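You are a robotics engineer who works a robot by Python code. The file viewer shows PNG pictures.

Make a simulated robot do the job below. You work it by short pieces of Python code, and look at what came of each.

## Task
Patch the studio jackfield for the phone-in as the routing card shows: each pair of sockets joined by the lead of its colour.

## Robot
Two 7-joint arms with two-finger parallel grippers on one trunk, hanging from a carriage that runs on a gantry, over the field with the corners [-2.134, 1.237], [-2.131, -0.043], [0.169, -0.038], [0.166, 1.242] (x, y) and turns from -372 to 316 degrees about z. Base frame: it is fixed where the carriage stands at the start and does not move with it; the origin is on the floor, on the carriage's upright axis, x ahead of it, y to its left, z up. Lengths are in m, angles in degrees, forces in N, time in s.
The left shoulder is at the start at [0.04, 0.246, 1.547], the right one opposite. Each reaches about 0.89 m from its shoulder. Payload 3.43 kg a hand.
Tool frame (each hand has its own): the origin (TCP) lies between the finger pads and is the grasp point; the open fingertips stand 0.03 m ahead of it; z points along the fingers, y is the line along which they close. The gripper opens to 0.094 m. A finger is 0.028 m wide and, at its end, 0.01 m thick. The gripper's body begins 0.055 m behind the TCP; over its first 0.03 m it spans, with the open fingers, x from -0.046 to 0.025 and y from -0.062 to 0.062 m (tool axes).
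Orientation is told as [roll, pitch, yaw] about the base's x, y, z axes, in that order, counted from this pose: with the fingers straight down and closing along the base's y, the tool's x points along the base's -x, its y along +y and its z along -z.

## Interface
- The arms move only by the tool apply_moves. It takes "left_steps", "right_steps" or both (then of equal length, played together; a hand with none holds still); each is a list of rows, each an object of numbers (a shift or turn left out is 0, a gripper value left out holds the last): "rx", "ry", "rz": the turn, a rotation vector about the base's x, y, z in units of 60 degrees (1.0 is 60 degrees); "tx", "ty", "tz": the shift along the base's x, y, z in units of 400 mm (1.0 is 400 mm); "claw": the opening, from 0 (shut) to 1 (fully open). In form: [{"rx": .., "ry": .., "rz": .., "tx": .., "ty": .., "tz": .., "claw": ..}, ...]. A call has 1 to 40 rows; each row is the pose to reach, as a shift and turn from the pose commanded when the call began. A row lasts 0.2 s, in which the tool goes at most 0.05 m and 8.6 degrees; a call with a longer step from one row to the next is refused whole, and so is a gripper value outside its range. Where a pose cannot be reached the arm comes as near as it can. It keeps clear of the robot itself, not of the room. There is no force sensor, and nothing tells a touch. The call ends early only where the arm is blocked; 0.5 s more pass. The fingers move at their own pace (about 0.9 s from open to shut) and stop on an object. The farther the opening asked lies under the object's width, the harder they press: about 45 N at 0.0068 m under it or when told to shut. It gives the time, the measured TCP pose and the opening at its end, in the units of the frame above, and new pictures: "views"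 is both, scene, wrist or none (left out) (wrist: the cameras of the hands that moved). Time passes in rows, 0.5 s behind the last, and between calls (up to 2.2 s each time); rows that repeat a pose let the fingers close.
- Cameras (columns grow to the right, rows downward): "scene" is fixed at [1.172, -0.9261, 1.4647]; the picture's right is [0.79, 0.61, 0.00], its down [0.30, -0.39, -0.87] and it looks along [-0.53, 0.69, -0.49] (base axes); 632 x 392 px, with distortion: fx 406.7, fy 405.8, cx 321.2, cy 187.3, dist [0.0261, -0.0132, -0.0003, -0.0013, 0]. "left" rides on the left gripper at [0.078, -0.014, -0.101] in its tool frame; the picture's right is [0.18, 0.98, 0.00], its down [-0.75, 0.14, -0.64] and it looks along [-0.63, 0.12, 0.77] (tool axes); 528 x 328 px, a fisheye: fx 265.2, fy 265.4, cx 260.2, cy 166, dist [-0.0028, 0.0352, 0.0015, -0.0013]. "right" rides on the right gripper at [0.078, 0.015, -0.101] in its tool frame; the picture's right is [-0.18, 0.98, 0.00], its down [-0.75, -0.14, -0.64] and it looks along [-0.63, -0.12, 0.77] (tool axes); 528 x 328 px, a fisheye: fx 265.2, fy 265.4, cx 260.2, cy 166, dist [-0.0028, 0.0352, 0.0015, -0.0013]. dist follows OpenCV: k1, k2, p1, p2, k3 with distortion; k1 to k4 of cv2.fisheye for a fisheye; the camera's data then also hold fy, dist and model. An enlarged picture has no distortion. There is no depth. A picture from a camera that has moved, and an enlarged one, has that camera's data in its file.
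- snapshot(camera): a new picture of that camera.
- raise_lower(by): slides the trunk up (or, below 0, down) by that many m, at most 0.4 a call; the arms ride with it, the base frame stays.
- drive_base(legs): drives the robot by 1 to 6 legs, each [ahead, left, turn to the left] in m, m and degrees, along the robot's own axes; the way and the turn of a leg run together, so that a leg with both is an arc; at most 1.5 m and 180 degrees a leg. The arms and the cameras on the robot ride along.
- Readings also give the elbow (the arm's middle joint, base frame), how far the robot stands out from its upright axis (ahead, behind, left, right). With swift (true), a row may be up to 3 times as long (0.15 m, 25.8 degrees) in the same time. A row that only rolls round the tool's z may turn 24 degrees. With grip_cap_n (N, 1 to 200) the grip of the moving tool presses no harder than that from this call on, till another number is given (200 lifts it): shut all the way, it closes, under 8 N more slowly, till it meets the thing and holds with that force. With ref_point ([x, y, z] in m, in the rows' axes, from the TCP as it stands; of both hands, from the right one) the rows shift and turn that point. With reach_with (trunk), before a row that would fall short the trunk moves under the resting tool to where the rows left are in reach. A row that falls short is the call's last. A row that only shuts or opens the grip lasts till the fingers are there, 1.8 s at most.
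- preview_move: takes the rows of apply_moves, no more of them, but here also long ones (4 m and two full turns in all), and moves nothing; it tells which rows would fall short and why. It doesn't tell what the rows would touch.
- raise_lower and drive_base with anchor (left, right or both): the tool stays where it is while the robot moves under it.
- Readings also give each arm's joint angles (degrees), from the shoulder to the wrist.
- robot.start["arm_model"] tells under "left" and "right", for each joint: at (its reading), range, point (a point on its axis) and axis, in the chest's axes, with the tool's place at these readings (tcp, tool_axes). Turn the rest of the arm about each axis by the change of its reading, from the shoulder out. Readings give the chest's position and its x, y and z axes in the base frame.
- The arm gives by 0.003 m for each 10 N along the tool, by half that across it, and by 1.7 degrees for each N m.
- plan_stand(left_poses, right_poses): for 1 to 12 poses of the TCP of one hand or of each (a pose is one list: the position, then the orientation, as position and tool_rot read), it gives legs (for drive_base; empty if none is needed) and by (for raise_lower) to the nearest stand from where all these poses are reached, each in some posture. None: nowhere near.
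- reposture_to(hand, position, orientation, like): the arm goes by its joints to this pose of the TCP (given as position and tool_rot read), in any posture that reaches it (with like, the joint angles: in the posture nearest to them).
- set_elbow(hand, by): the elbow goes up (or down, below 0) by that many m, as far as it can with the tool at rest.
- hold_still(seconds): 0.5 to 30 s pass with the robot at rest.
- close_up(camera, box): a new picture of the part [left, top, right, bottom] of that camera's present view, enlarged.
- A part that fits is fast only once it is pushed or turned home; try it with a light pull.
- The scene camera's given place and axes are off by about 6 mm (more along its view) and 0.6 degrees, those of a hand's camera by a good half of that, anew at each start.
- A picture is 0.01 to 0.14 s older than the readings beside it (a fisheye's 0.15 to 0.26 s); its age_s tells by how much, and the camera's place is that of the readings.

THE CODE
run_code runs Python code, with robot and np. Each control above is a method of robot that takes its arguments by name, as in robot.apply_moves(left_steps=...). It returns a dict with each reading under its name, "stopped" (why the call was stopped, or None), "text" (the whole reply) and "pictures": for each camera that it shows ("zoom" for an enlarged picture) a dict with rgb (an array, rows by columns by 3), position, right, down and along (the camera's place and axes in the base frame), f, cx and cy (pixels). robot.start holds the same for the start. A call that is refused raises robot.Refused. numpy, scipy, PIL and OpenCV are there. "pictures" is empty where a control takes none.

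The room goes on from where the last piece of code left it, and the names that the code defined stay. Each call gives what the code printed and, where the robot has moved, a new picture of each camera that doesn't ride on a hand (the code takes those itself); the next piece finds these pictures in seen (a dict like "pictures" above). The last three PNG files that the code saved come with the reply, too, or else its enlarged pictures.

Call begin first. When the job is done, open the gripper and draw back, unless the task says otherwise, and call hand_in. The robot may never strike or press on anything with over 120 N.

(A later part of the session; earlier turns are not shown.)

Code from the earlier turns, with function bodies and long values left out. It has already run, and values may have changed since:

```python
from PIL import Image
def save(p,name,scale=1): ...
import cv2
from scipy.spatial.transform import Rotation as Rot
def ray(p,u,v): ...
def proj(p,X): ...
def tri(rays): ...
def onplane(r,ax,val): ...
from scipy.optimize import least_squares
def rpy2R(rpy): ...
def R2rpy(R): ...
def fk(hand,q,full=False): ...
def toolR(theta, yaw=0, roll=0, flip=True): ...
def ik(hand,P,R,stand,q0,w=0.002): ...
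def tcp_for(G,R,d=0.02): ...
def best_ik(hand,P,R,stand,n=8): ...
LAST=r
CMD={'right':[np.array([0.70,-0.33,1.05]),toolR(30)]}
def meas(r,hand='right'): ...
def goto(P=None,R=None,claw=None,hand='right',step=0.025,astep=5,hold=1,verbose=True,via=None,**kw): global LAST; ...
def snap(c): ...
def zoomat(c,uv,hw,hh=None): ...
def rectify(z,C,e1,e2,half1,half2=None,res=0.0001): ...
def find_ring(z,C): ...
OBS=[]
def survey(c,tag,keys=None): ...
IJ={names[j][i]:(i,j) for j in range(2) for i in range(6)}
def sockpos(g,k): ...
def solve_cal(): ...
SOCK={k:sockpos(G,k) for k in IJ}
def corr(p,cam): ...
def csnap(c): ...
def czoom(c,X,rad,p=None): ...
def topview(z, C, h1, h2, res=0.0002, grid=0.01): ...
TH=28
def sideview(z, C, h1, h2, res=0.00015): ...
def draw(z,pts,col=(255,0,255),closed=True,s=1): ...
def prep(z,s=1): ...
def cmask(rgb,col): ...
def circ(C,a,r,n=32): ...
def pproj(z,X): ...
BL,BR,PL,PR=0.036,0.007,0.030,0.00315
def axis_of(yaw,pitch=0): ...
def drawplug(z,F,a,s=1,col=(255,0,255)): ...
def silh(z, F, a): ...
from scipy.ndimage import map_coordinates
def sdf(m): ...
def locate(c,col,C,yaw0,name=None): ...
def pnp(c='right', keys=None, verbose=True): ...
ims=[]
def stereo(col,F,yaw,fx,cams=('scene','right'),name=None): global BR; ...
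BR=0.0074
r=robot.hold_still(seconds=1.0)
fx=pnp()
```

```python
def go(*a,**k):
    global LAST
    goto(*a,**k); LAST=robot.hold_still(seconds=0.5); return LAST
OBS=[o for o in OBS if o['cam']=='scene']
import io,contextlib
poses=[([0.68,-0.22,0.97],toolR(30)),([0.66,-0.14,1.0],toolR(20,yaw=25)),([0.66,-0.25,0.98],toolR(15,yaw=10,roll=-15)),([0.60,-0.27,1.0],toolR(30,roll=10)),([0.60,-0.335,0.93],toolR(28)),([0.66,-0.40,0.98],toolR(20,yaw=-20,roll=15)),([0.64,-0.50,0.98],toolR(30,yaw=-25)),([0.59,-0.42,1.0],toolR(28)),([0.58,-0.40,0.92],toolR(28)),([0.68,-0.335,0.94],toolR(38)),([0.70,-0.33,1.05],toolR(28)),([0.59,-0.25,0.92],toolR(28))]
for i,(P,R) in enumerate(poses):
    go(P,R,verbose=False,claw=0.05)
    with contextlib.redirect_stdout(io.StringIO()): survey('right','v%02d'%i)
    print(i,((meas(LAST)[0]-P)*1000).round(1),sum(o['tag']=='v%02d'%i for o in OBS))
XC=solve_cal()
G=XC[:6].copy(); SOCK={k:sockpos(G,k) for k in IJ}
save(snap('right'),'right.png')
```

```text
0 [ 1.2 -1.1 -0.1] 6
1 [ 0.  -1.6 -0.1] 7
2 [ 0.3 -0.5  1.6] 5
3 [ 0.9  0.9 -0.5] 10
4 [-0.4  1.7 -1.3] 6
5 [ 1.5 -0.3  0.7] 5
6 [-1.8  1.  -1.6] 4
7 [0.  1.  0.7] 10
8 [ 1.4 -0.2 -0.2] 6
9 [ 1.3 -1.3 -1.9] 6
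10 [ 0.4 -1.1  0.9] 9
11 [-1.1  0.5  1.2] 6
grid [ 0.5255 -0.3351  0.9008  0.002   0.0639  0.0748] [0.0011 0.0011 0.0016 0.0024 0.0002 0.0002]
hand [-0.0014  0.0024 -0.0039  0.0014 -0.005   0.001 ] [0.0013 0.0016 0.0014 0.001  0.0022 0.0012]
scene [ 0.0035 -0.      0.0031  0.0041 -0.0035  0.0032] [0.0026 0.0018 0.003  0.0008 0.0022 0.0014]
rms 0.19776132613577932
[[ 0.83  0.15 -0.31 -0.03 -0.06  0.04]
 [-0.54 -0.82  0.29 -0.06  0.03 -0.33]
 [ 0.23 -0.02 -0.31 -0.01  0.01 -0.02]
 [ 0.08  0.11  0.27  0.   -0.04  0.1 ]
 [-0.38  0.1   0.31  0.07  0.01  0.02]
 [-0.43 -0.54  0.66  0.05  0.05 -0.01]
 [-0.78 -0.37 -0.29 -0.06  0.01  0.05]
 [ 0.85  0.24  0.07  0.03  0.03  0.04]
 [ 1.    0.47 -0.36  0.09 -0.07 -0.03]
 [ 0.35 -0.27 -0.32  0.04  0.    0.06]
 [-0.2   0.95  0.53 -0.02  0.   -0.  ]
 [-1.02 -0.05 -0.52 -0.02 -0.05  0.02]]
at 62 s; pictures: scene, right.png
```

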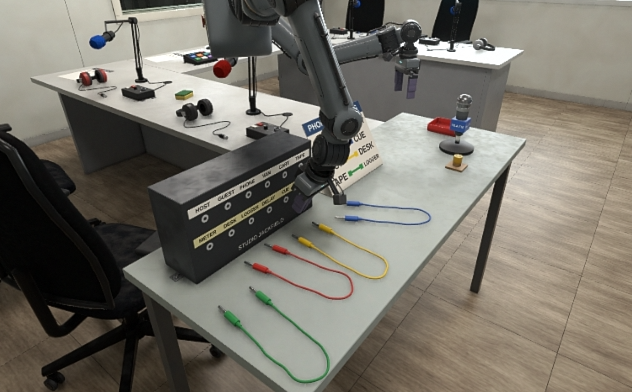

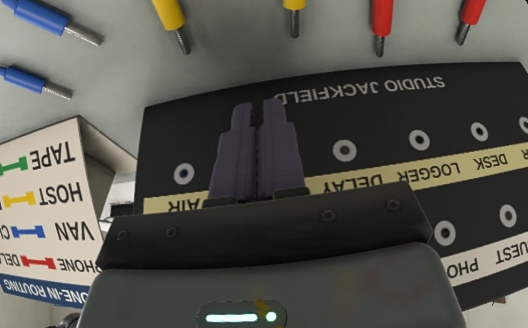

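```python
ZT=G[2]-0.0799; ZP=ZT+0.0074
def grasp_pose(F,yaw,th=TH,back=0.030,clear=0.001):
    R=toolR(th,yaw=yaw); a=axis_of(yaw)
    corner=np.array([F[0],F[1],ZT+clear])-a*back
    return corner-R@np.array([0.0135,0,0.03]),R
def showfingers(c,fx=None,rad=0.05,name=None,plug=None,s=2):
    P,R=meas(LAST); w=LAST['right_width']
    if fx: P,R=fx.pose(P,R)
    z=czoom(c,P+R[:,2]*0.025+np.array([-0.01,0,0]),rad)
    if c=='right' and fx: z=fx(z)
    prep(z,s)
    for sg in (1,-1):
        draw(z,[P+R@np.array(v) for v in [(-.014,sg*w/2,0.03),(.014,sg*w/2,0.03),(.014,sg*(w/2+.01),0.03),(-.014,sg*(w/2+.01),0.03)]],s=s,col=(0,255,255))
    if plug is not None: drawplug(z,*plug,s=s)
    Image.fromarray(z['im']).save(name or c+'.png')
go([0.66,-0.30,0.94],toolR(TH),claw=0.34)
Fy,yy=locate('scene','y',(0.623,-0.282),-4)
P,R=grasp_pose(Fy,yy); print(P)
go(P+[0,0,0.02],R)
fx=pnp()
showfingers('scene',fx,plug=(Fy,axis_of(yy))); showfingers('right',fx,plug=(Fy,axis_of(yy)),rad=0.04)
```

```text
t 63.7 pos [ 0.6608 -0.2983  0.9395] err mm [ 0.8  1.7 -0.5] rot err [-0.   0.1  0.3] w 0.0315 q [ -6 108 -63 102 -36  30 -36] chest z 1.3685
scene y centre [ 623.8 -281.7] yaw -3.4 front [ 0.6059 -0.2806  0.8283] res 0.26
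[ 0.638  -0.2825  0.8547]
t 65.2 pos [ 0.6396 -0.2808  0.8763] err mm [1.6 1.7 1.6] rot err [ 0.02  0.3  -0.08] w 0.0315 q [ -6  97 -62  97 -36  25 -34] chest z 1.3685
pnp ['METER', 'DESK', 'GUEST'] [-1.13 -0.21  0.65] [-0.06  0.03 -0.08] rms 0.1
at 66 s; pictures: scene, scene.png, right.png
```

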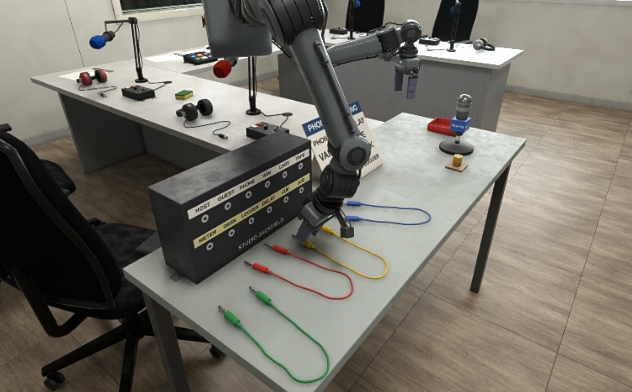

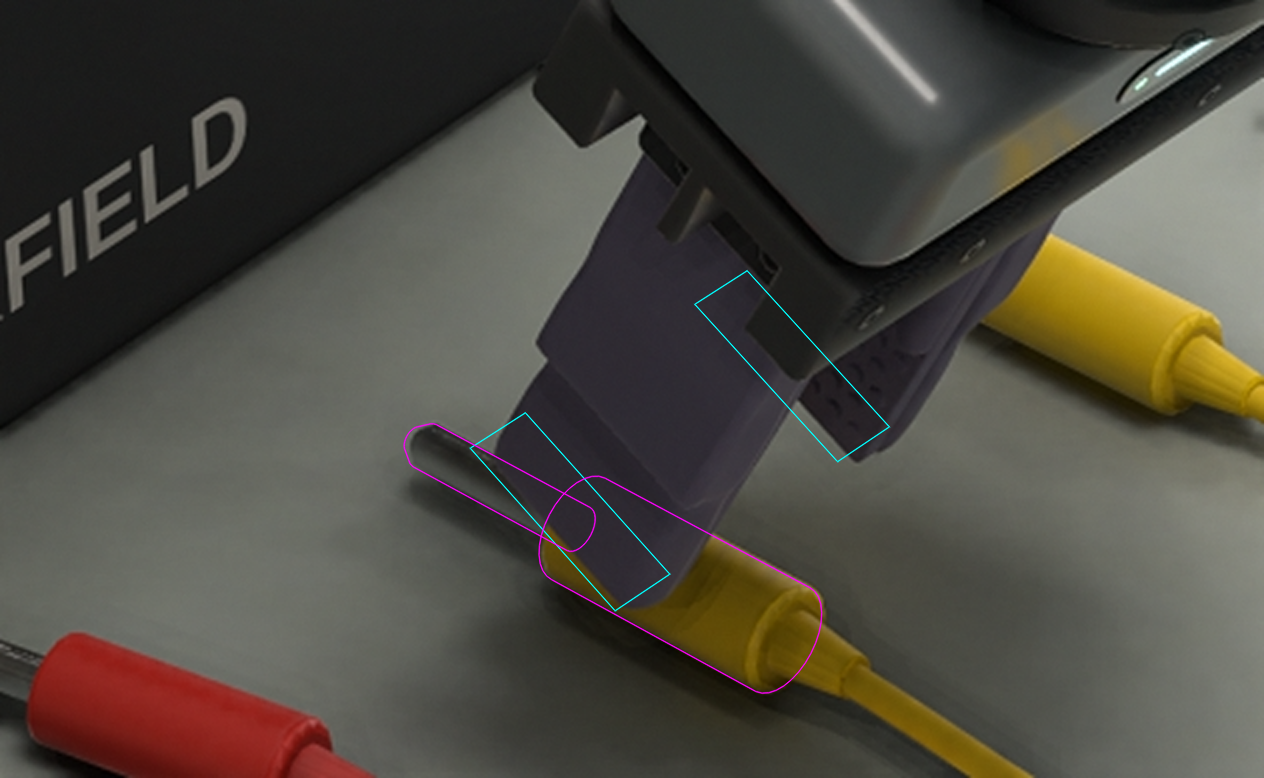

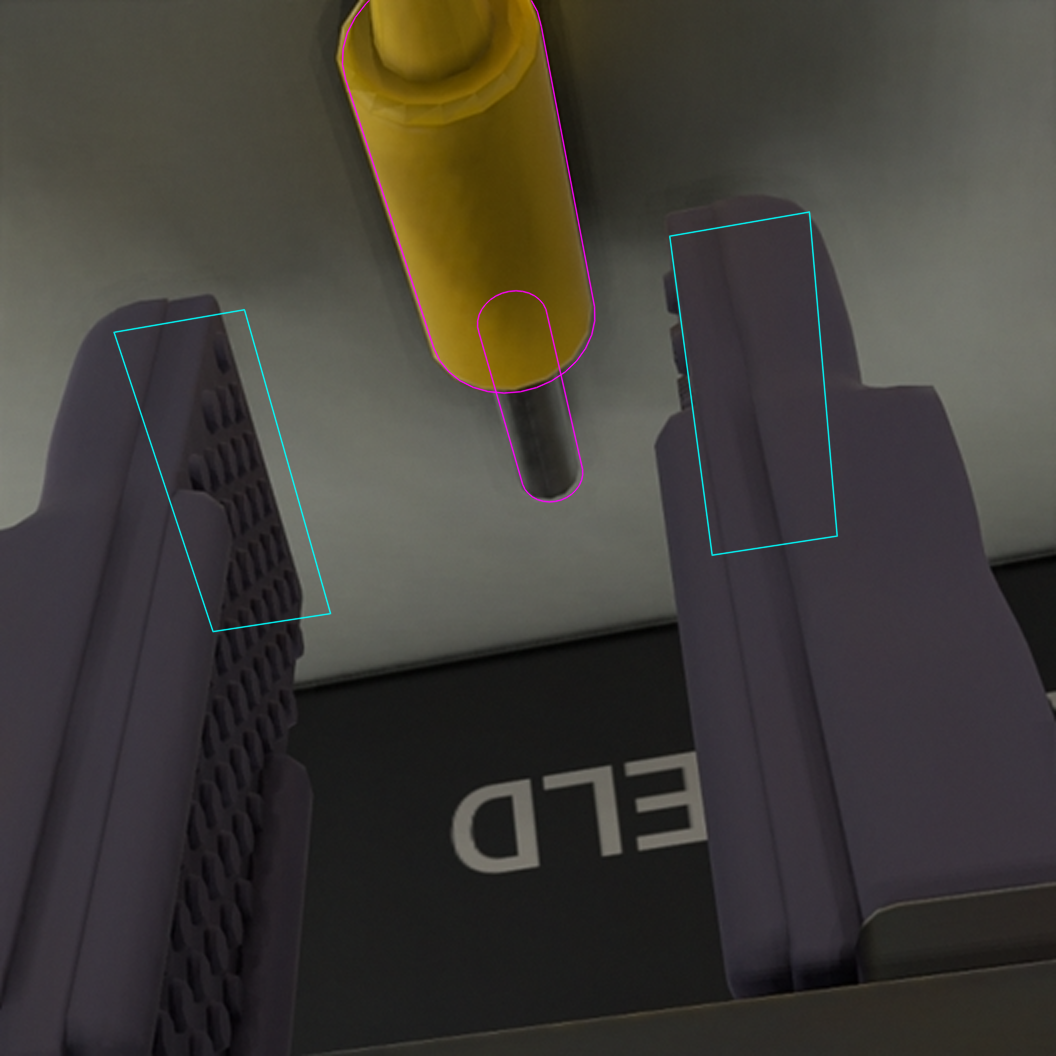

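```python
p=snap('right'); Rc=np.array([p['right'],p['down'],p['along']]).T
HT=XC[6:9]-Rc.T@np.array([0.0018,0.001,-0.0006]); print(HT)
def solve_cal2():
    tags=sorted({o['tag'] for o in OBS if o['cam']=='right'})
    def f(x):
        g=x[:6]; res=[]
        for o in OBS:
            c=x[6:12] if o['cam']=='right' else x[12:18]
            O=o['o']+o['Rc']@c[:3]; Rc=o['Rc']@Rot.from_rotvec(c[3:]).as_matrix()
            if o['cam']=='right':
                n=x[18+6*tags.index(o['tag']):][:6]
                Rn=Rot.from_rotvec(n[3:]).as_matrix(); tc=O+o['Rc']@np.array([0,-0.008,0.128])
                O=tc+Rn@(O-tc)+n[:3]; Rc=Rn@Rc
            d=Rc.T@(sockpos(g,o['k'])-O); d/=np.linalg.norm(d)
            res+=list((d-o['dc'])/(0.00015 if o['cam']=='right' else 0.00007))
        res+=list((x[6:9]-HT)/0.0002)+list((x[9:12]-XC[9:12])/0.002)+list(x[12:15]/0.007)+list(x[15:18]/0.01)
        for i in range(len(tags)): res+=list(x[18+6*i:21+6*i]/0.0007)+list(x[21+6*i:24+6*i]/0.002)
        return np.array(res)
    s=least_squares(f,XC,x_scale=1e-3)
    print('grid',s.x[:6]);print('hand',s.x[6:12]);print('scene',s.x[12:18]); return s.x
XC=solve_cal2(); G=XC[:6].copy(); SOCK={k:sockpos(G,k) for k in IJ}
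ZT=G[2]-0.0799; ZP=ZT+0.0074; print(ZT)
fx=pnp()
showfingers('scene',fx,s=1); showfingers('right',fx,rad=0.04,s=1)
```

```text
[-0.      0.0034 -0.0027]
grid [ 0.5243 -0.336   0.9016  0.0014  0.0638  0.0747]
hand [-0.0001  0.0034 -0.0027  0.0014 -0.0057  0.0012]
scene [ 0.0013 -0.0005  0.005   0.0041 -0.0031  0.0035]
0.8217267101959177
pnp ['METER', 'DESK', 'GUEST'] [-1.11 -0.4   0.91] [-0.05  0.   -0.07] rms 0.12
at 66 s; pictures: scene.png, right.png
```

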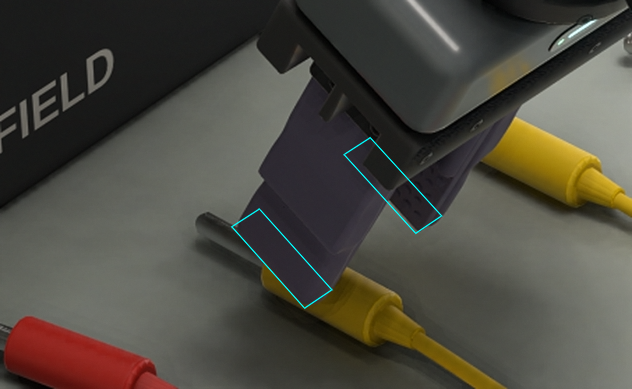

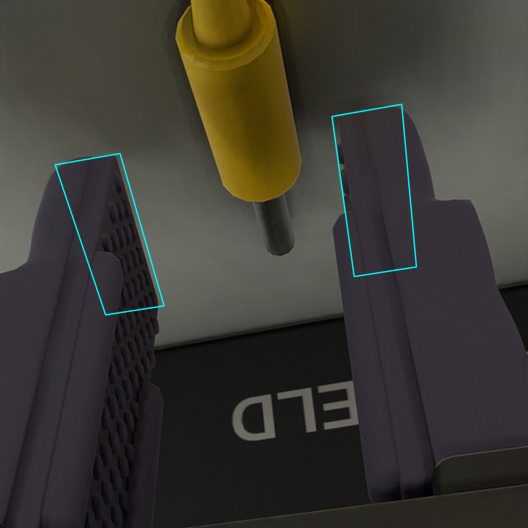

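```python
Fy=Fy+np.array([-0.0012,-0.0009,0.0008])
def truepose(keys=None,verbose=False):
    fx=pnp(keys=keys,verbose=verbose); P,R=fx.pose(*meas(LAST)); return P,R,fx
Pg,Rg=grasp_pose(Fy,yy)
go(Pg+[0,0,0.005],Rg,step=0.01)
P,R,fx=truepose(verbose=True); print('true-cmd',((P-CMD['right'][0])*1000).round(1))
go(CMD['right'][0]+(Pg-P),step=0.01)
P,R,fx=truepose(verbose=True); print('true-goal',((P-Pg)*1000).round(1))
showfingers('scene',fx,s=1.5); showfingers('right',fx,rad=0.04,s=1.5)
```

```text
t 66.5 pos [ 0.6395 -0.2819  0.8603] err mm [ 2.7  1.5 -0.3] rot err [0.02 0.3  0.02] w 0.0315 q [ -7  95 -62  95 -37  24 -35] chest z 1.3685
pnp ['METER', 'DESK', 'GUEST'] [0.98 0.02 0.07] [0.01 0.1  0.04] rms 0.14
true-cmd [3.8 1.1 0. ]
t 67.5 pos [ 0.6338 -0.2843  0.857 ] err mm [0.8 0.2 1.5] rot err [-0.07  0.3  -0.03] w 0.0315 q [ -7  94 -62  95 -36  23 -34] chest z 1.3685
pnp ['METER', 'DESK', 'GUEST'] [0.03 0.19 0.51] [-0.02  0.07 -0.02] rms 0.06
true-goal [-2.5 -0.5  2.2]
at 68 s; pictures: scene, scene.png, right.png
```

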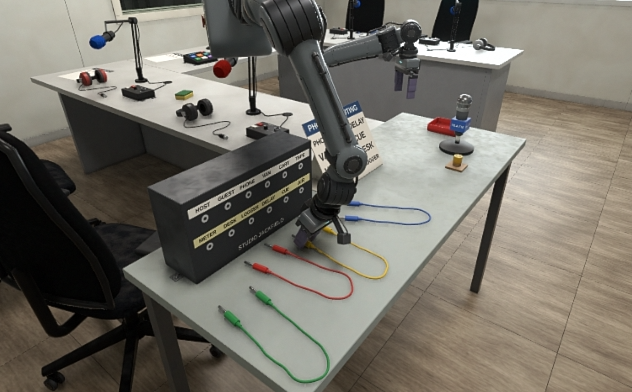

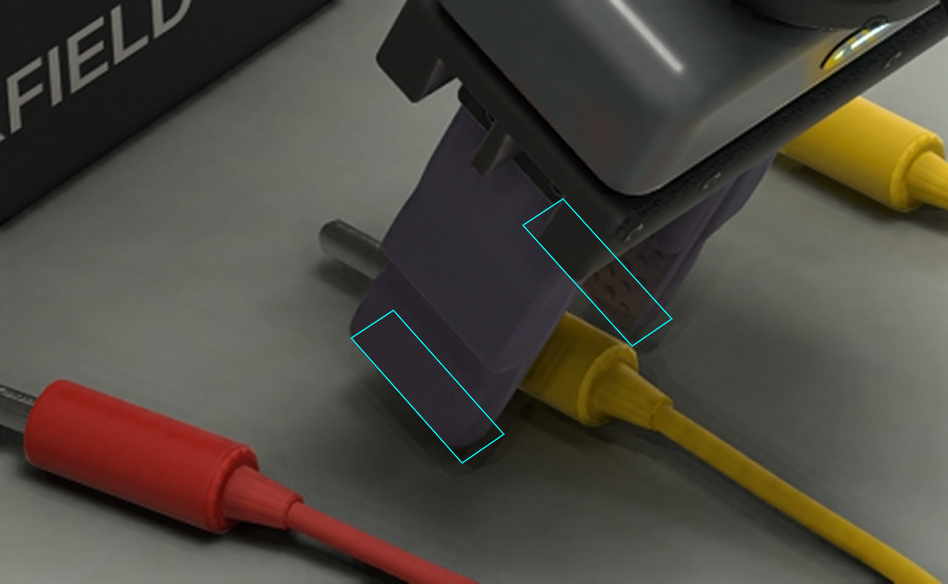

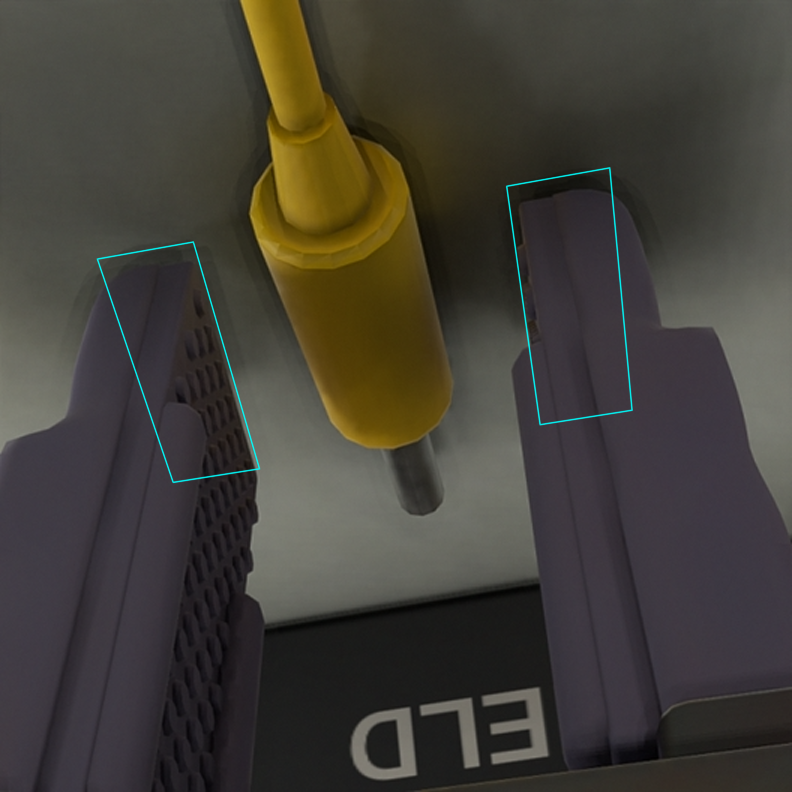

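```python
def camintool():
    p=snap('right'); P,R=meas(LAST); Rc=np.array([p['right'],p['down'],p['along']]).T
    return R.T@(p['position']-P),R.T@Rc
print(camintool())
zA=robot.close_up(camera='right',box=[200,70,330,170])['pictures']['zoom']
go(CMD['right'][0]+[0,0,0.006],step=0.01); print(camintool())
zB=robot.close_up(camera='right',box=[200,70,330,170])['pictures']['zoom']
Image.fromarray(np.hstack([zA['rgb'],zB['rgb']])).save('z1.png')
P,R,fx=truepose(verbose=True); print('true-goal',((P-Pg)*1000).round(1))
```

```text
(array([ 0.0772,  0.015 , -0.1013]), array([[-0.1845, -0.7536, -0.6309],
       [ 0.9829, -0.1406, -0.1193],
       [ 0.0012, -0.642 ,  0.7665]]))
t 68.5 pos [ 0.6344 -0.2852  0.8618] err mm [ 1.4 -0.7  0.3] rot err [ 0.01  0.2  -0.08] w 0.0315 q [ -7  95 -62  96 -36  24 -34] chest z 1.3685
(array([ 0.0773,  0.0127, -0.1024]), array([[-0.1845, -0.7548, -0.6295],
       [ 0.9828, -0.1441, -0.1153],
       [-0.0037, -0.64  ,  0.7684]]))
pnp ['METER', 'DESK', 'GUEST'] [-0.32 -0.5   0.92] [ 0.11 -0.   -0.04] rms 0.25
true-goal [-3.2 -2.2  6.9]
at 69 s; pictures: scene, z1.png
```

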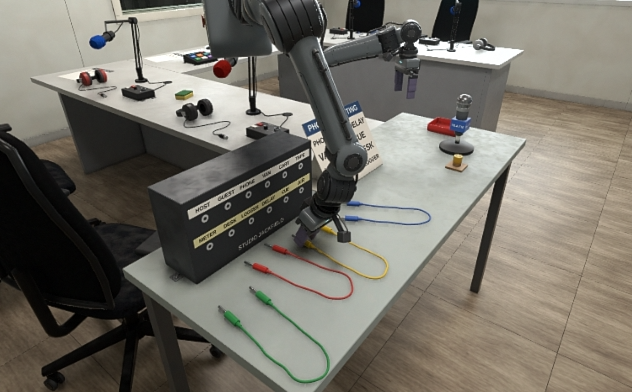

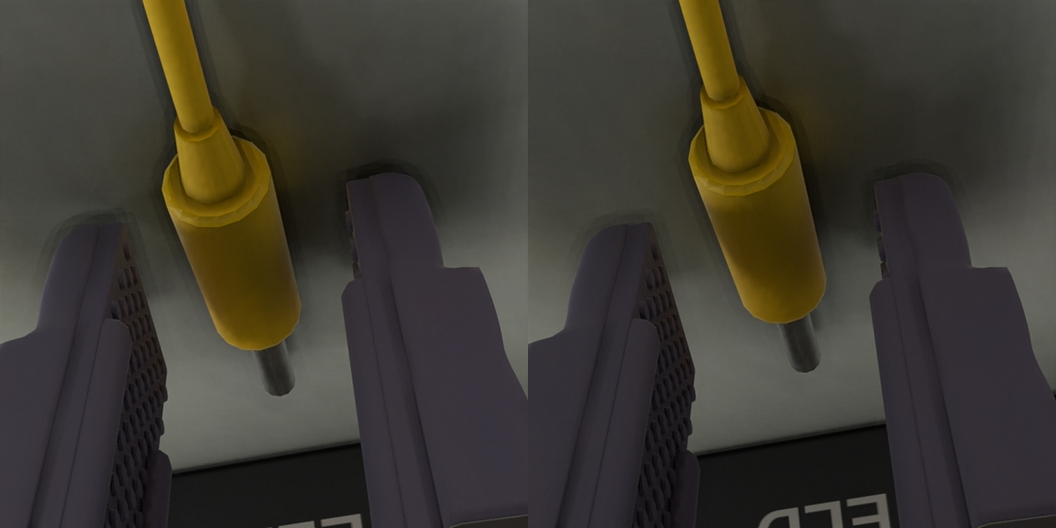

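```python
go(CMD['right'][0]+[0.02,0,0.04])
CZ={}
for cl,boxes in ((0.34,[(220,102,245,127),(274,92,299,117)]),(1.0,[(165,105,190,130),(329,78,354,103)])):
    go(claw=cl,hold=5); ims=[]
    for i,b in enumerate(boxes):
        z=robot.close_up(camera='right',box=list(b))['pictures']['zoom']; CZ[(cl,i)]=(z,LAST['right_width'])
        ims.append(np.clip(z['rgb']*1.8,0,255).astype(np.uint8))
    Image.fromarray(np.hstack(ims)).save('c%d.png'%(cl*100))
go(claw=0.34,hold=5)
```

```text
t 69.8 pos [ 0.6534 -0.2846  0.9024] err mm [ 0.4 -0.1  0.9] rot err [0.01 0.2  0.02] w 0.0315 q [ -6 101 -62  99 -37  27 -33] chest z 1.3685
t 71.6 pos [ 0.6537 -0.2847  0.9023] err mm [ 0.7 -0.2  0.8] rot err [0.01 0.2  0.02] w 0.0315 q [ -6 101 -62  99 -37  27 -33] chest z 1.3685
t 74.7 pos [ 0.6537 -0.2847  0.9023] err mm [ 0.7 -0.2  0.8] rot err [0.01 0.2  0.02] w 0.0941 q [ -6 101 -62  99 -37  27 -33] chest z 1.3685
t 77.4 pos [ 0.6537 -0.2847  0.9023] err mm [ 0.7 -0.2  0.8] rot err [0.01 0.2  0.02] w 0.0321 q [ -6 101 -62  99 -37  27 -33] chest z 1.3685
at 78 s; pictures: scene, c34.png, c100.png
```

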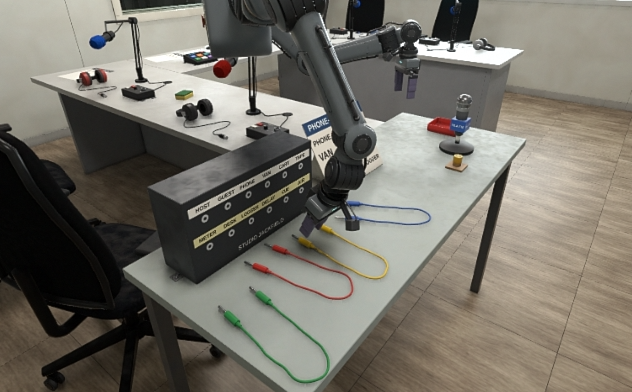

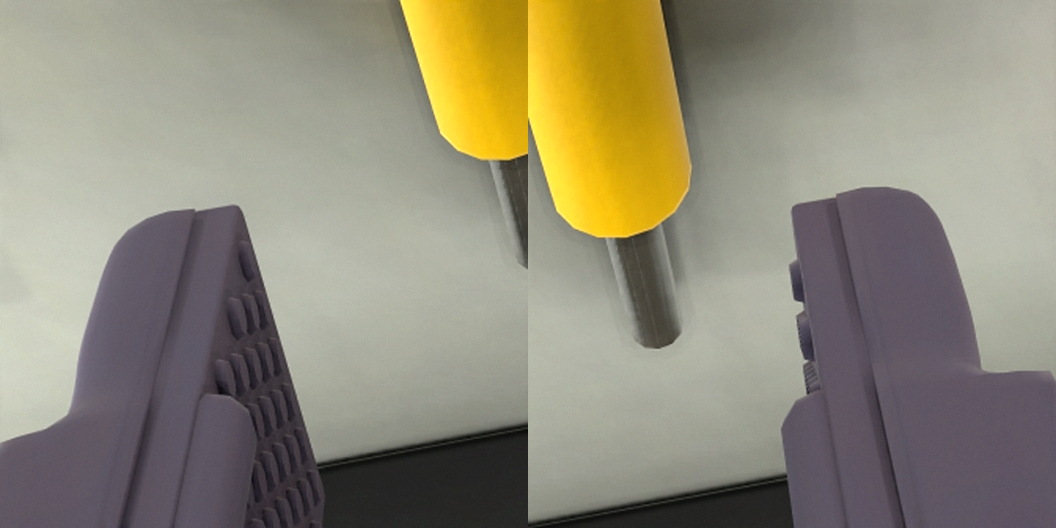

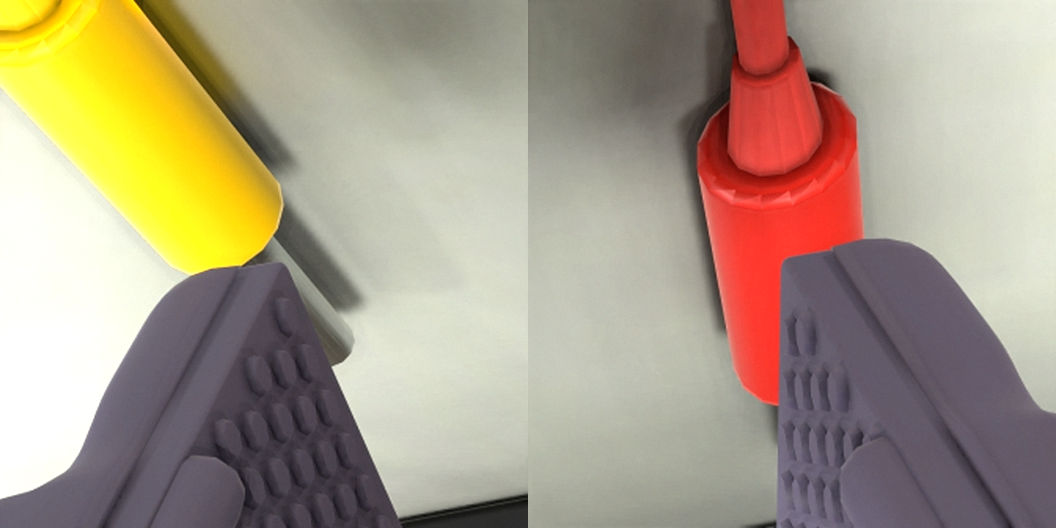

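```python
px={(0.34,0):(239,204),(0.34,1):(264,204),(1.0,0):(283,262),(1.0,1):(255,259)}
WW={0.34:0.0318,1.0:0.0941}
def fK(x):
    e=np.array([1,x[3],x[4]]); e/=np.linalg.norm(e); res=[]
    for (cl,i),(u,v) in px.items():
        z=CZ[(cl,i)][0]; X=x[:3]+(2*i-1)*e*(WW[cl]/2+x[5])
        res+=[z['cx']+z['f']*X[0]/X[2]-u,z['cy']+z['f']*X[1]/X[2]-v]
    return res
s=least_squares(fK,[0,-0.03,0.14,-0.14,-0.12,0],x_scale=1e-3); print(s.x,s.fun.round(1))
Kc=s.x[:3]
Mn=np.array([[-0.1845,-0.7540,-0.6304],[0.9828,-0.1415,-0.1184],[0,-0.6414,0.7672]]); U,_,Vt=np.linalg.svd(Mn); Mn=U@Vt
Mc=Mn@Rot.from_rotvec(XC[9:12]).as_matrix()
print('y dir in cam by calib',Mc[1]/Mc[1,0])
print('corner in tool by calib',np.array([0.0777,0.0147,-0.1013])+Mn@XC[6:9]+Mc@Kc)
```

```text
[-0.0015 -0.0362  0.1463 -0.1455 -0.1236  0.0006] [ 0.1  0.3  0.2  1.1 -0.1 -0.6 -0.1 -0.8]
y dir in cam by calib [ 1.     -0.1455 -0.1261]
corner in tool by calib [0.0126 0.0001 0.03  ]
at 78 s; pictures: none, as the robot has not moved
```

```python
CT=np.array([0.0777,0.0147,-0.1013])+Mn@XC[6:9]
def truepose(keys=None,verbose=False):
    fx=pnp(keys=keys,verbose=verbose); p=fx(csnap('right'))
    R=np.array([p['right'],p['down'],p['along']]).T@Mc.T
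    P=p['position']-R@CT; fx.P,fx.R=P,R
    return P,R,fx
def grasp_pose(F,yaw,th=TH,back=0.029,clear=0.001):
    R=toolR(th,yaw=yaw); a=axis_of(yaw)
    corner=np.array([F[0],F[1],ZT+clear])-a*back
    return corner-R@np.array([0.013,0,0.03]),R
def showfingers(c,fx,rad=0.05,name=None,plug=None,s=1.5):
    P,R=fx.P,fx.R; w=LAST['right_width']
    z=czoom(c,P+R[:,2]*0.025+np.array([-0.015,0,0]),rad)
    if c=='right': z=fx(z)
    prep(z,s)
    for sg in (1,-1):
        draw(z,[P+R@np.array(v) for v in [(-.013,sg*w/2,0.03),(.013,sg*w/2,0.03),(.013,sg*(w/2+.01),0.03),(-.013,sg*(w/2+.01),0.03)]],s=s,col=(0,255,255))
    if plug is not None: drawplug(z,*plug,s=s)
    Image.fromarray(z['im']).save(name or c+'.png')
def descend(Pg,Rg):
    go(Pg+[0,0,0.006],Rg,step=0.012,verbose=False)
    for it in range(4):
        P,R,fx=truepose(); e=P-Pg; print('true-goal',(e*1000).round(1),'true-cmd',((P-CMD['right'][0])*1000).round(1))
        if abs(e[2])<0.0008 and np.abs(e[:2]).max()<0.0015: break
        go(CMD['right'][0]-e*[0.7,0.7,1],step=0.012,verbose=False)
    return fx
Pg,Rg=grasp_pose(Fy,yy)
fx=descend(Pg,Rg)
showfingers('scene',fx,plug=(Fy,axis_of(yy))); showfingers('right',fx,rad=0.04,plug=(Fy,axis_of(yy)))
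```

```text
true-goal [-0.3  0.1  7.8] true-cmd [-0.3  0.1  1.8]
true-goal [ 0.1 -0.2  0.5] true-cmd [-0.1 -0.1  2.3]
at 81 s; pictures: scene, scene.png, right.png
```

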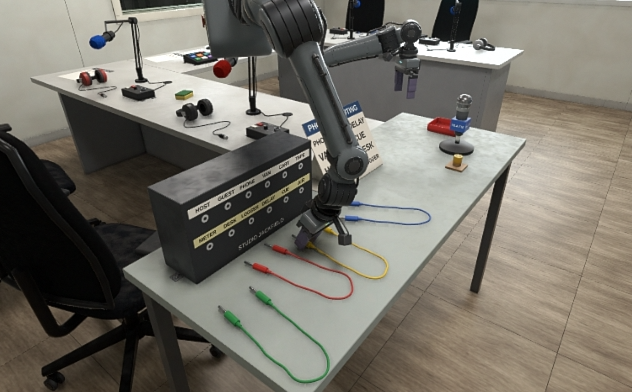

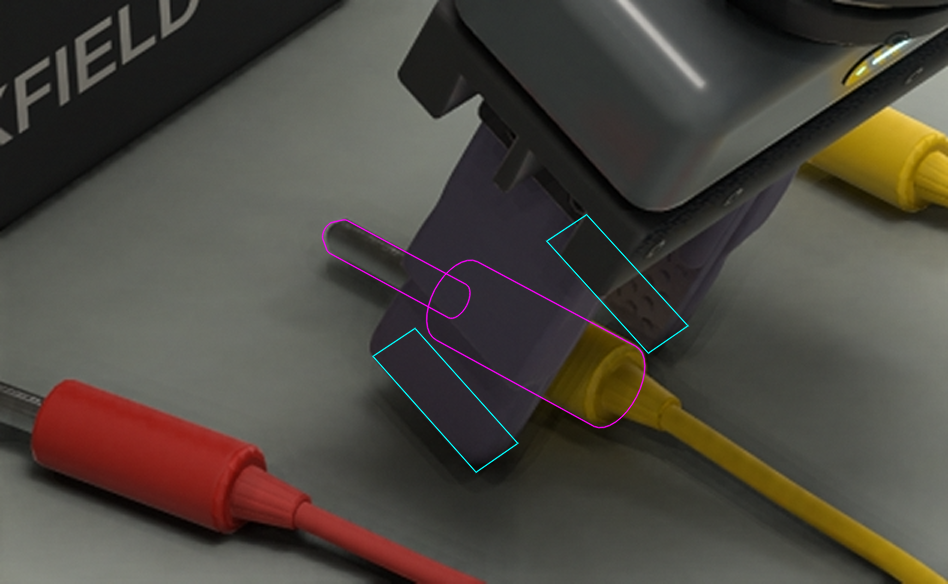

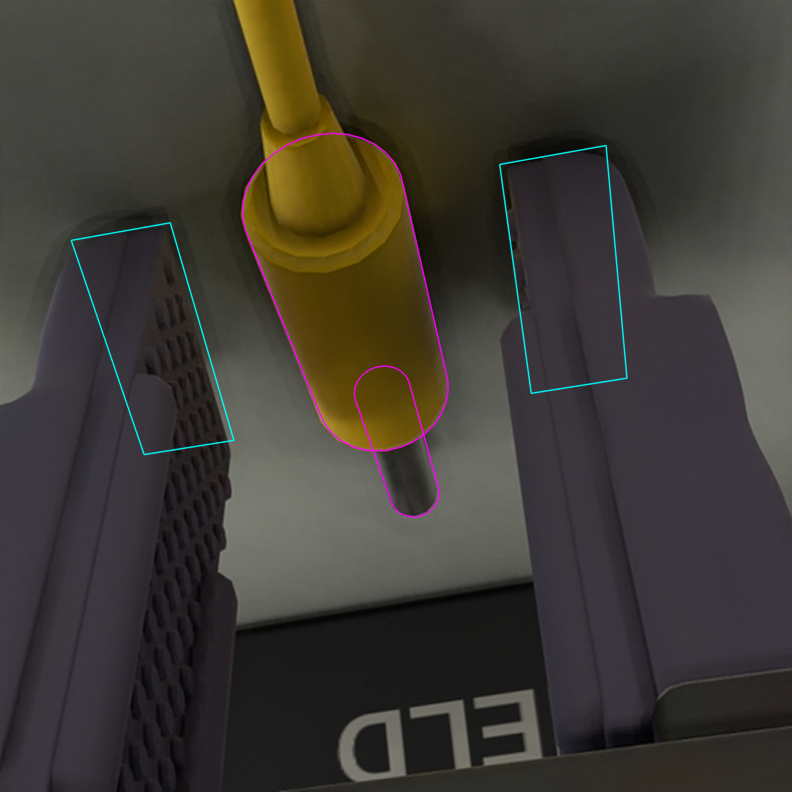

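```python
go(claw=0.0,hold=2)
P,R,fx=truepose()
Ft=R.T@(Fy-P); at=R.T@axis_of(yy); print(Ft,at)
go(CMD['right'][0]+[0,0,0.02],step=0.01)
P,R,fx=truepose(verbose=True)
showfingers('scene',fx,plug=(P+R@Ft,R@at)); showfingers('right',fx,rad=0.04,plug=(P+R@Ft,R@at))
```

```text
t 82.3 pos [ 0.6376 -0.284   0.8536] err mm [ 1.2 -0.6  0.1] rot err [0.01 0.2  0.02] w 0.0132 q [ -7  94 -62  94 -37  23 -35] chest z 1.3685
[-0.0152 -0.0001  0.0385] [-0.8812  0.0002  0.4728]
t 83.6 pos [ 0.6366 -0.2819  0.8729] err mm [ 0.2  1.5 -0.6] rot err [0.01 0.2  0.02] w 0.0132 q [ -7  97 -62  98 -36  24 -33] chest z 1.3685
pnp ['METER', 'DESK', 'GUEST'] [-0.38  0.23  0.31] [-0.02  0.03  0.02] rms 0.13
at 84 s; pictures: scene, scene.png, right.png
```

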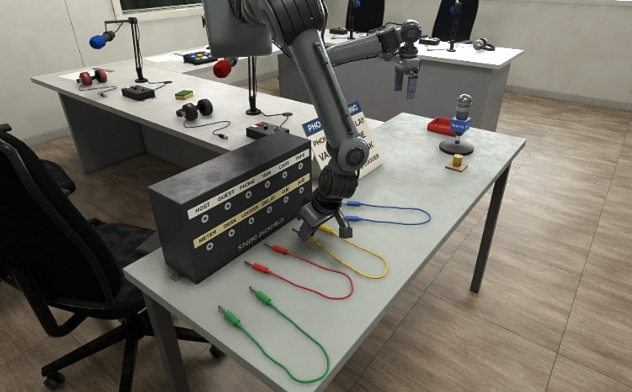

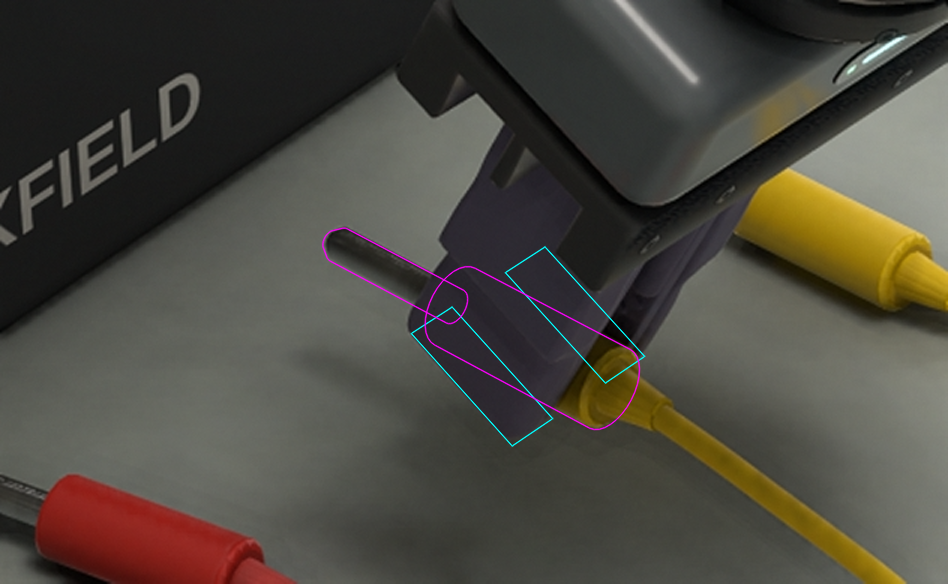

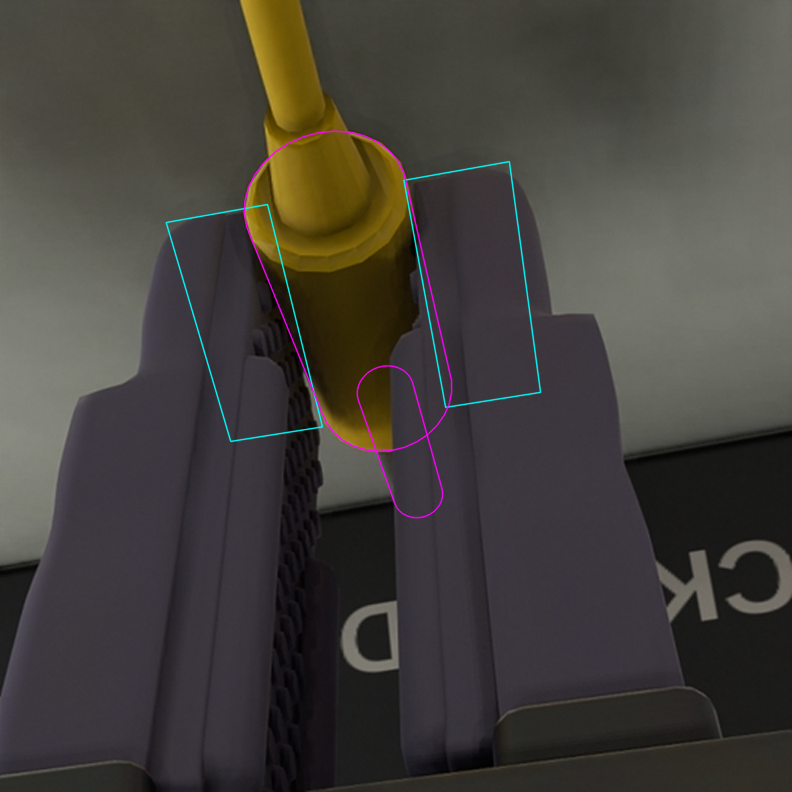

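```python
def place(F,yaw,lift=0.05):
    Pg,Rg=grasp_pose(F,yaw,clear=0.002)
    go(Pg+[0,0,0.012],Rg,step=0.015,verbose=False)
    P,R,fx=truepose(); e=P-Pg
    go(CMD['right'][0]-e*[0.5,0.5,1],step=0.01)
    go(claw=0.32,hold=1,verbose=False)
    go(CMD['right'][0]+[0,0,lift],step=0.02)
place(np.array([0.606,-0.246,ZP]),-4)
go([0.66,-0.30,0.97],toolR(TH))
Fr,yr=locate('scene','r',(0.593,-0.344),8,'z1.png')
save(zoomat('scene',(320,285),120,100),'z2.png',1.5)
```

```text
t 86.5 pos [ 0.637  -0.2491  0.8549] err mm [ 0.3 -1.2 -0.4] rot err [-0.08  0.11  0.15] w 0.0132 q [ -5  92 -58  96 -42  21 -33] chest z 1.3685
t 89.7 pos [ 0.6367 -0.2485  0.9056] err mm [-0.  -0.6  0.3] rot err [-0.08  0.11  0.05] w 0.0301 q [ -5 101 -59 104 -39  23 -29] chest z 1.3685
t 91.6 pos [ 0.6596 -0.3007  0.9718] err mm [-0.4 -0.7  1.8] rot err [ 0.  -0.2  0. ] w 0.0301 q [ -4 114 -65 106 -35  32 -35] chest z 1.3685
scene r centre [ 591.4 -344.3] yaw 7.8 front [ 0.5736 -0.3467  0.8291] res 0.17
at 92 s; pictures: scene, z1.png, z2.png
```

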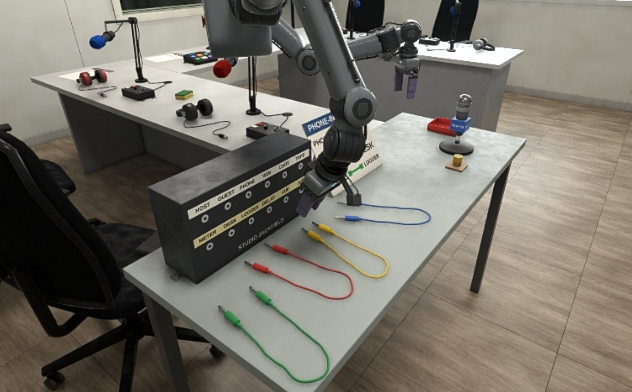

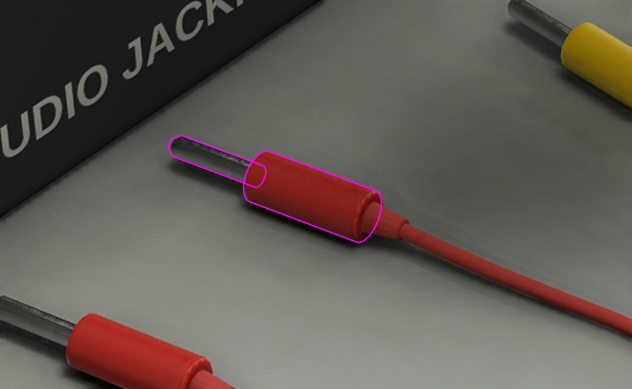

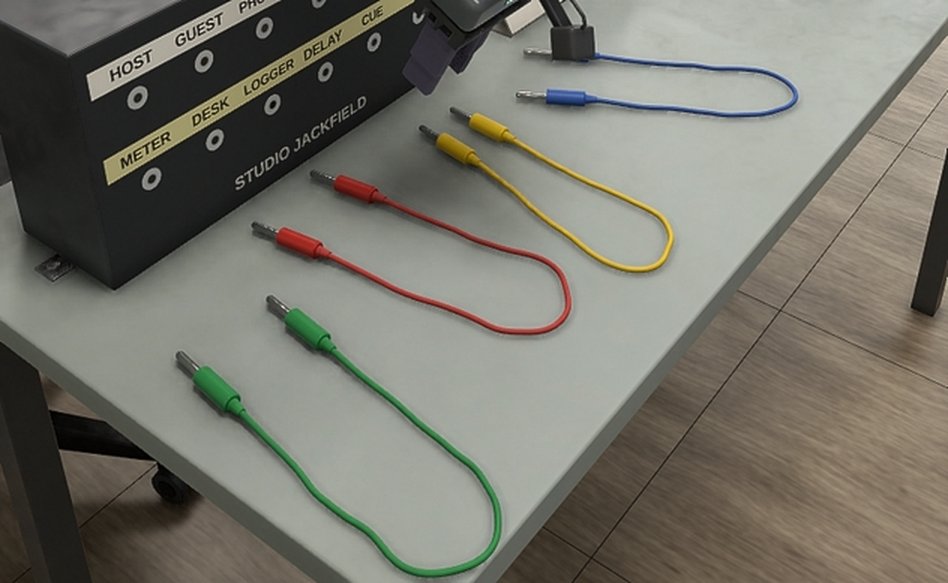

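```python
def approach(F,yaw,claw=0.32,**kw):
    Pg,Rg=grasp_pose(F,yaw,**kw)
    go(Pg+[0.01,0,0.05],Rg,claw=claw)
    fx=descend(Pg,Rg)
    showfingers('scene',fx,plug=(F,axis_of(yaw)),s=1.2); showfingers('right',fx,rad=0.04,plug=(F,axis_of(yaw)),s=1.2)
    return fx
fx=approach(Fr,yr)
```

```text
t 93.5 pos [ 0.6149 -0.3425  0.9051] err mm [-0.  -0.  -0.2] rot err [-0.03  0.2  -0.05] w 0.0301 q [ -9 105 -70 103 -30  23 -44] chest z 1.3685
true-goal [1.3 3.  7.6] true-cmd [1.3 3.  1.6]
true-goal [ 0.9  0.2 -0.3] true-cmd [1.8 2.3 1.3]
at 97 s; pictures: scene, scene.png, right.png
```

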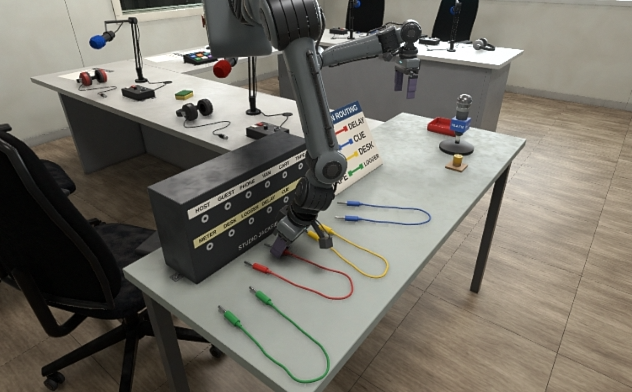

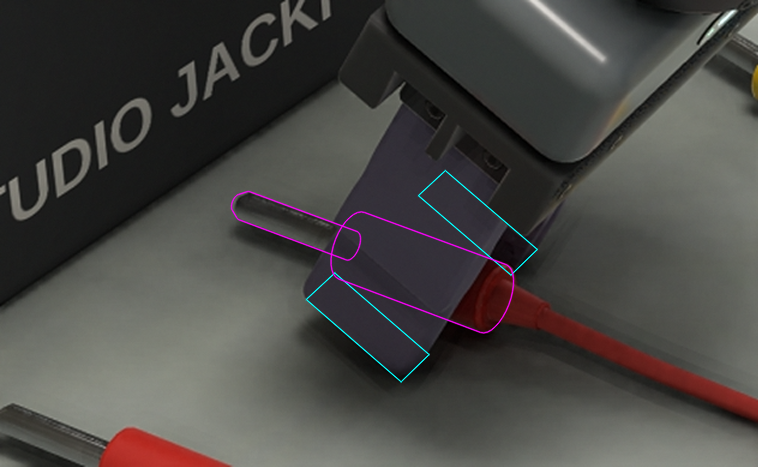

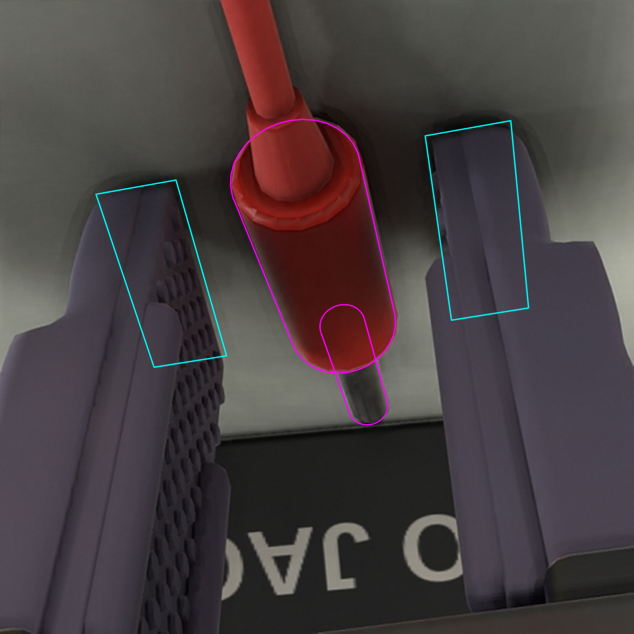

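```python
def grip(F,yaw):
    global Ft,at
    go(claw=0.0,hold=2)
    P,R,fx=truepose()
    Ft=R.T@(F-P); at=R.T@axis_of(yaw); print('in hand',Ft,at); Ft[1]=0; at[1]=0; at/=np.linalg.norm(at)
NRM=np.array([np.cos(G[3]),np.sin(G[3]),0])
def pose_at(k,gap,roll=0):
    th=np.degrees(np.arctan2(at[2],-at[0]))
    R=toolR(th,yaw=np.degrees(G[3]),roll=roll)
    return SOCK[k]+NRM*gap-R@(Ft+at*PL),R
def tipstate(k,verbose=True):
    P,R,fx=truepose(); T=P+R@(Ft+at*PL); a=R@at
    if verbose: print('tip-sock mm',((T-SOCK[k])*1000).round(2),'axis yaw,pitch',np.degrees([np.arctan2(-a[1],-a[0]),np.arcsin(a[2])]).round(2))
    return T,a,fx
def showtip(k,fx,name='tip.png',rad=0.022):
    F=fx.P+fx.R@Ft; a=fx.R@at
    z=czoom('scene',SOCK[k]+NRM*0.015,rad); z['rgb']=np.clip(255*(z['rgb']/255.)**0.7,0,255).astype(np.uint8); prep(z)
    raw=z['im'].copy(); drawplug(z,F,a); draw(z,circ(SOCK[k],NRM,0.009),col=(0,255,255)); draw(z,circ(SOCK[k],NRM,0.0037),col=(0,255,255))
    Image.fromarray(np.hstack([raw,z['im']])).save(name); return z
grip(Fr,yr)
go(CMD['right'][0]+[0.005,0,0.03],step=0.015)
go(*pose_at('DELAY',0.008),step=0.015)
T,a,fx=tipstate('DELAY'); z=showtip('DELAY',fx); showfingers('right',fx,rad=0.04,plug=(fx.P+fx.R@Ft,a),s=1.5)
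```

```text
t 98.1 pos [ 0.6053 -0.3426  0.8535] err mm [ 1.3  2.  -0.2] rot err [-0.03  0.2  -0.05] w 0.0132 q [-10  96 -68  96 -31  20 -46] chest z 1.3685
in hand [-0.0163  0.0002  0.0381] [-0.8805  0.0006  0.4741]
t 99.7 pos [ 0.6096 -0.3439  0.8836] err mm [ 0.6  0.7 -0.1] rot err [-0.03  0.2  -0.05] w 0.0132 q [-10 101 -69 101 -30  22 -45] chest z 1.3685
t 101.6 pos [ 0.5937 -0.3033  0.926 ] err mm [-1.1  0.7 -1.4] rot err [ 0.26 -0.    0.08] w 0.0132 q [ -7 109 -70 112 -27  22 -33] chest z 1.3685
tip-sock mm [8.69 1.71 1.46] axis yaw,pitch [0.21 0.09]
at 102 s; pictures: scene, tip.png, right.png
```

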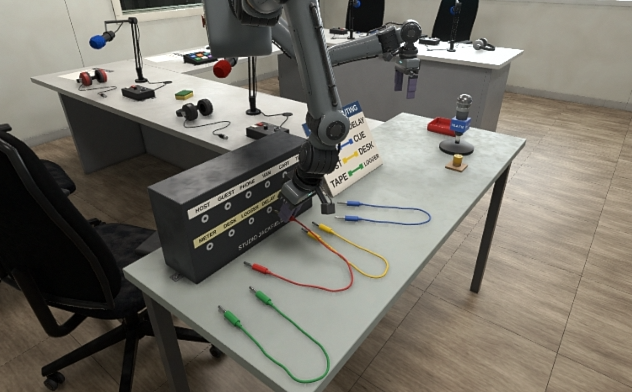

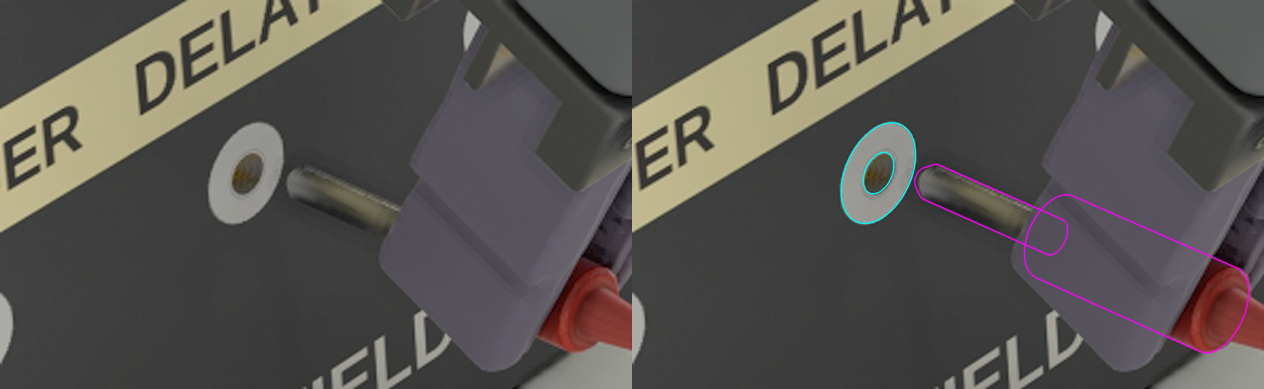

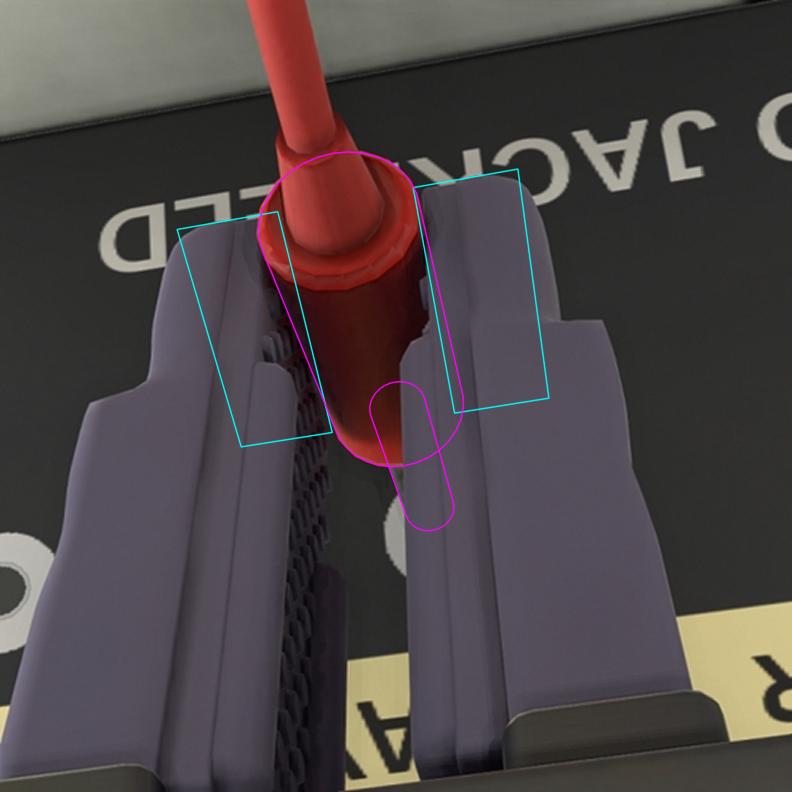

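```python
def servo(k,gap=0.002,tol=0.0003,n=8):
    for i in range(n):
        T,a,fx=tipstate(k); e=T-(SOCK[k]+NRM*gap)
        if np.hypot(e[1],e[2])<tol and abs(e[0])<0.001: break
        go(CMD['right'][0]-e*[0.7,0.9,0.9],step=0.005,verbose=False)
    return fx
fx=servo('DELAY'); z=showtip('DELAY',fx,rad=0.018)
```

```text
tip-sock mm [8.69 1.71 1.46] axis yaw,pitch [0.21 0.09]
tip-sock mm [ 3.36 -0.18  0.85] axis yaw,pitch [0.24 0.09]
tip-sock mm [ 2.45 -0.75  0.77] axis yaw,pitch [0.25 0.09]
tip-sock mm [ 2.73  0.69 -0.34] axis yaw,pitch [0.22 0.1 ]
tip-sock mm [ 2.51 -0.8  -0.44] axis yaw,pitch [0.23 0.08]
tip-sock mm [ 2.49 -0.71 -0.44] axis yaw,pitch [0.23 0.08]
tip-sock mm [2.69 0.73 0.48] axis yaw,pitch [0.24 0.08]
tip-sock mm [ 1.32 -0.24  0.32] axis yaw,pitch [0.23 0.07]
at 110 s; pictures: scene, tip.png
```

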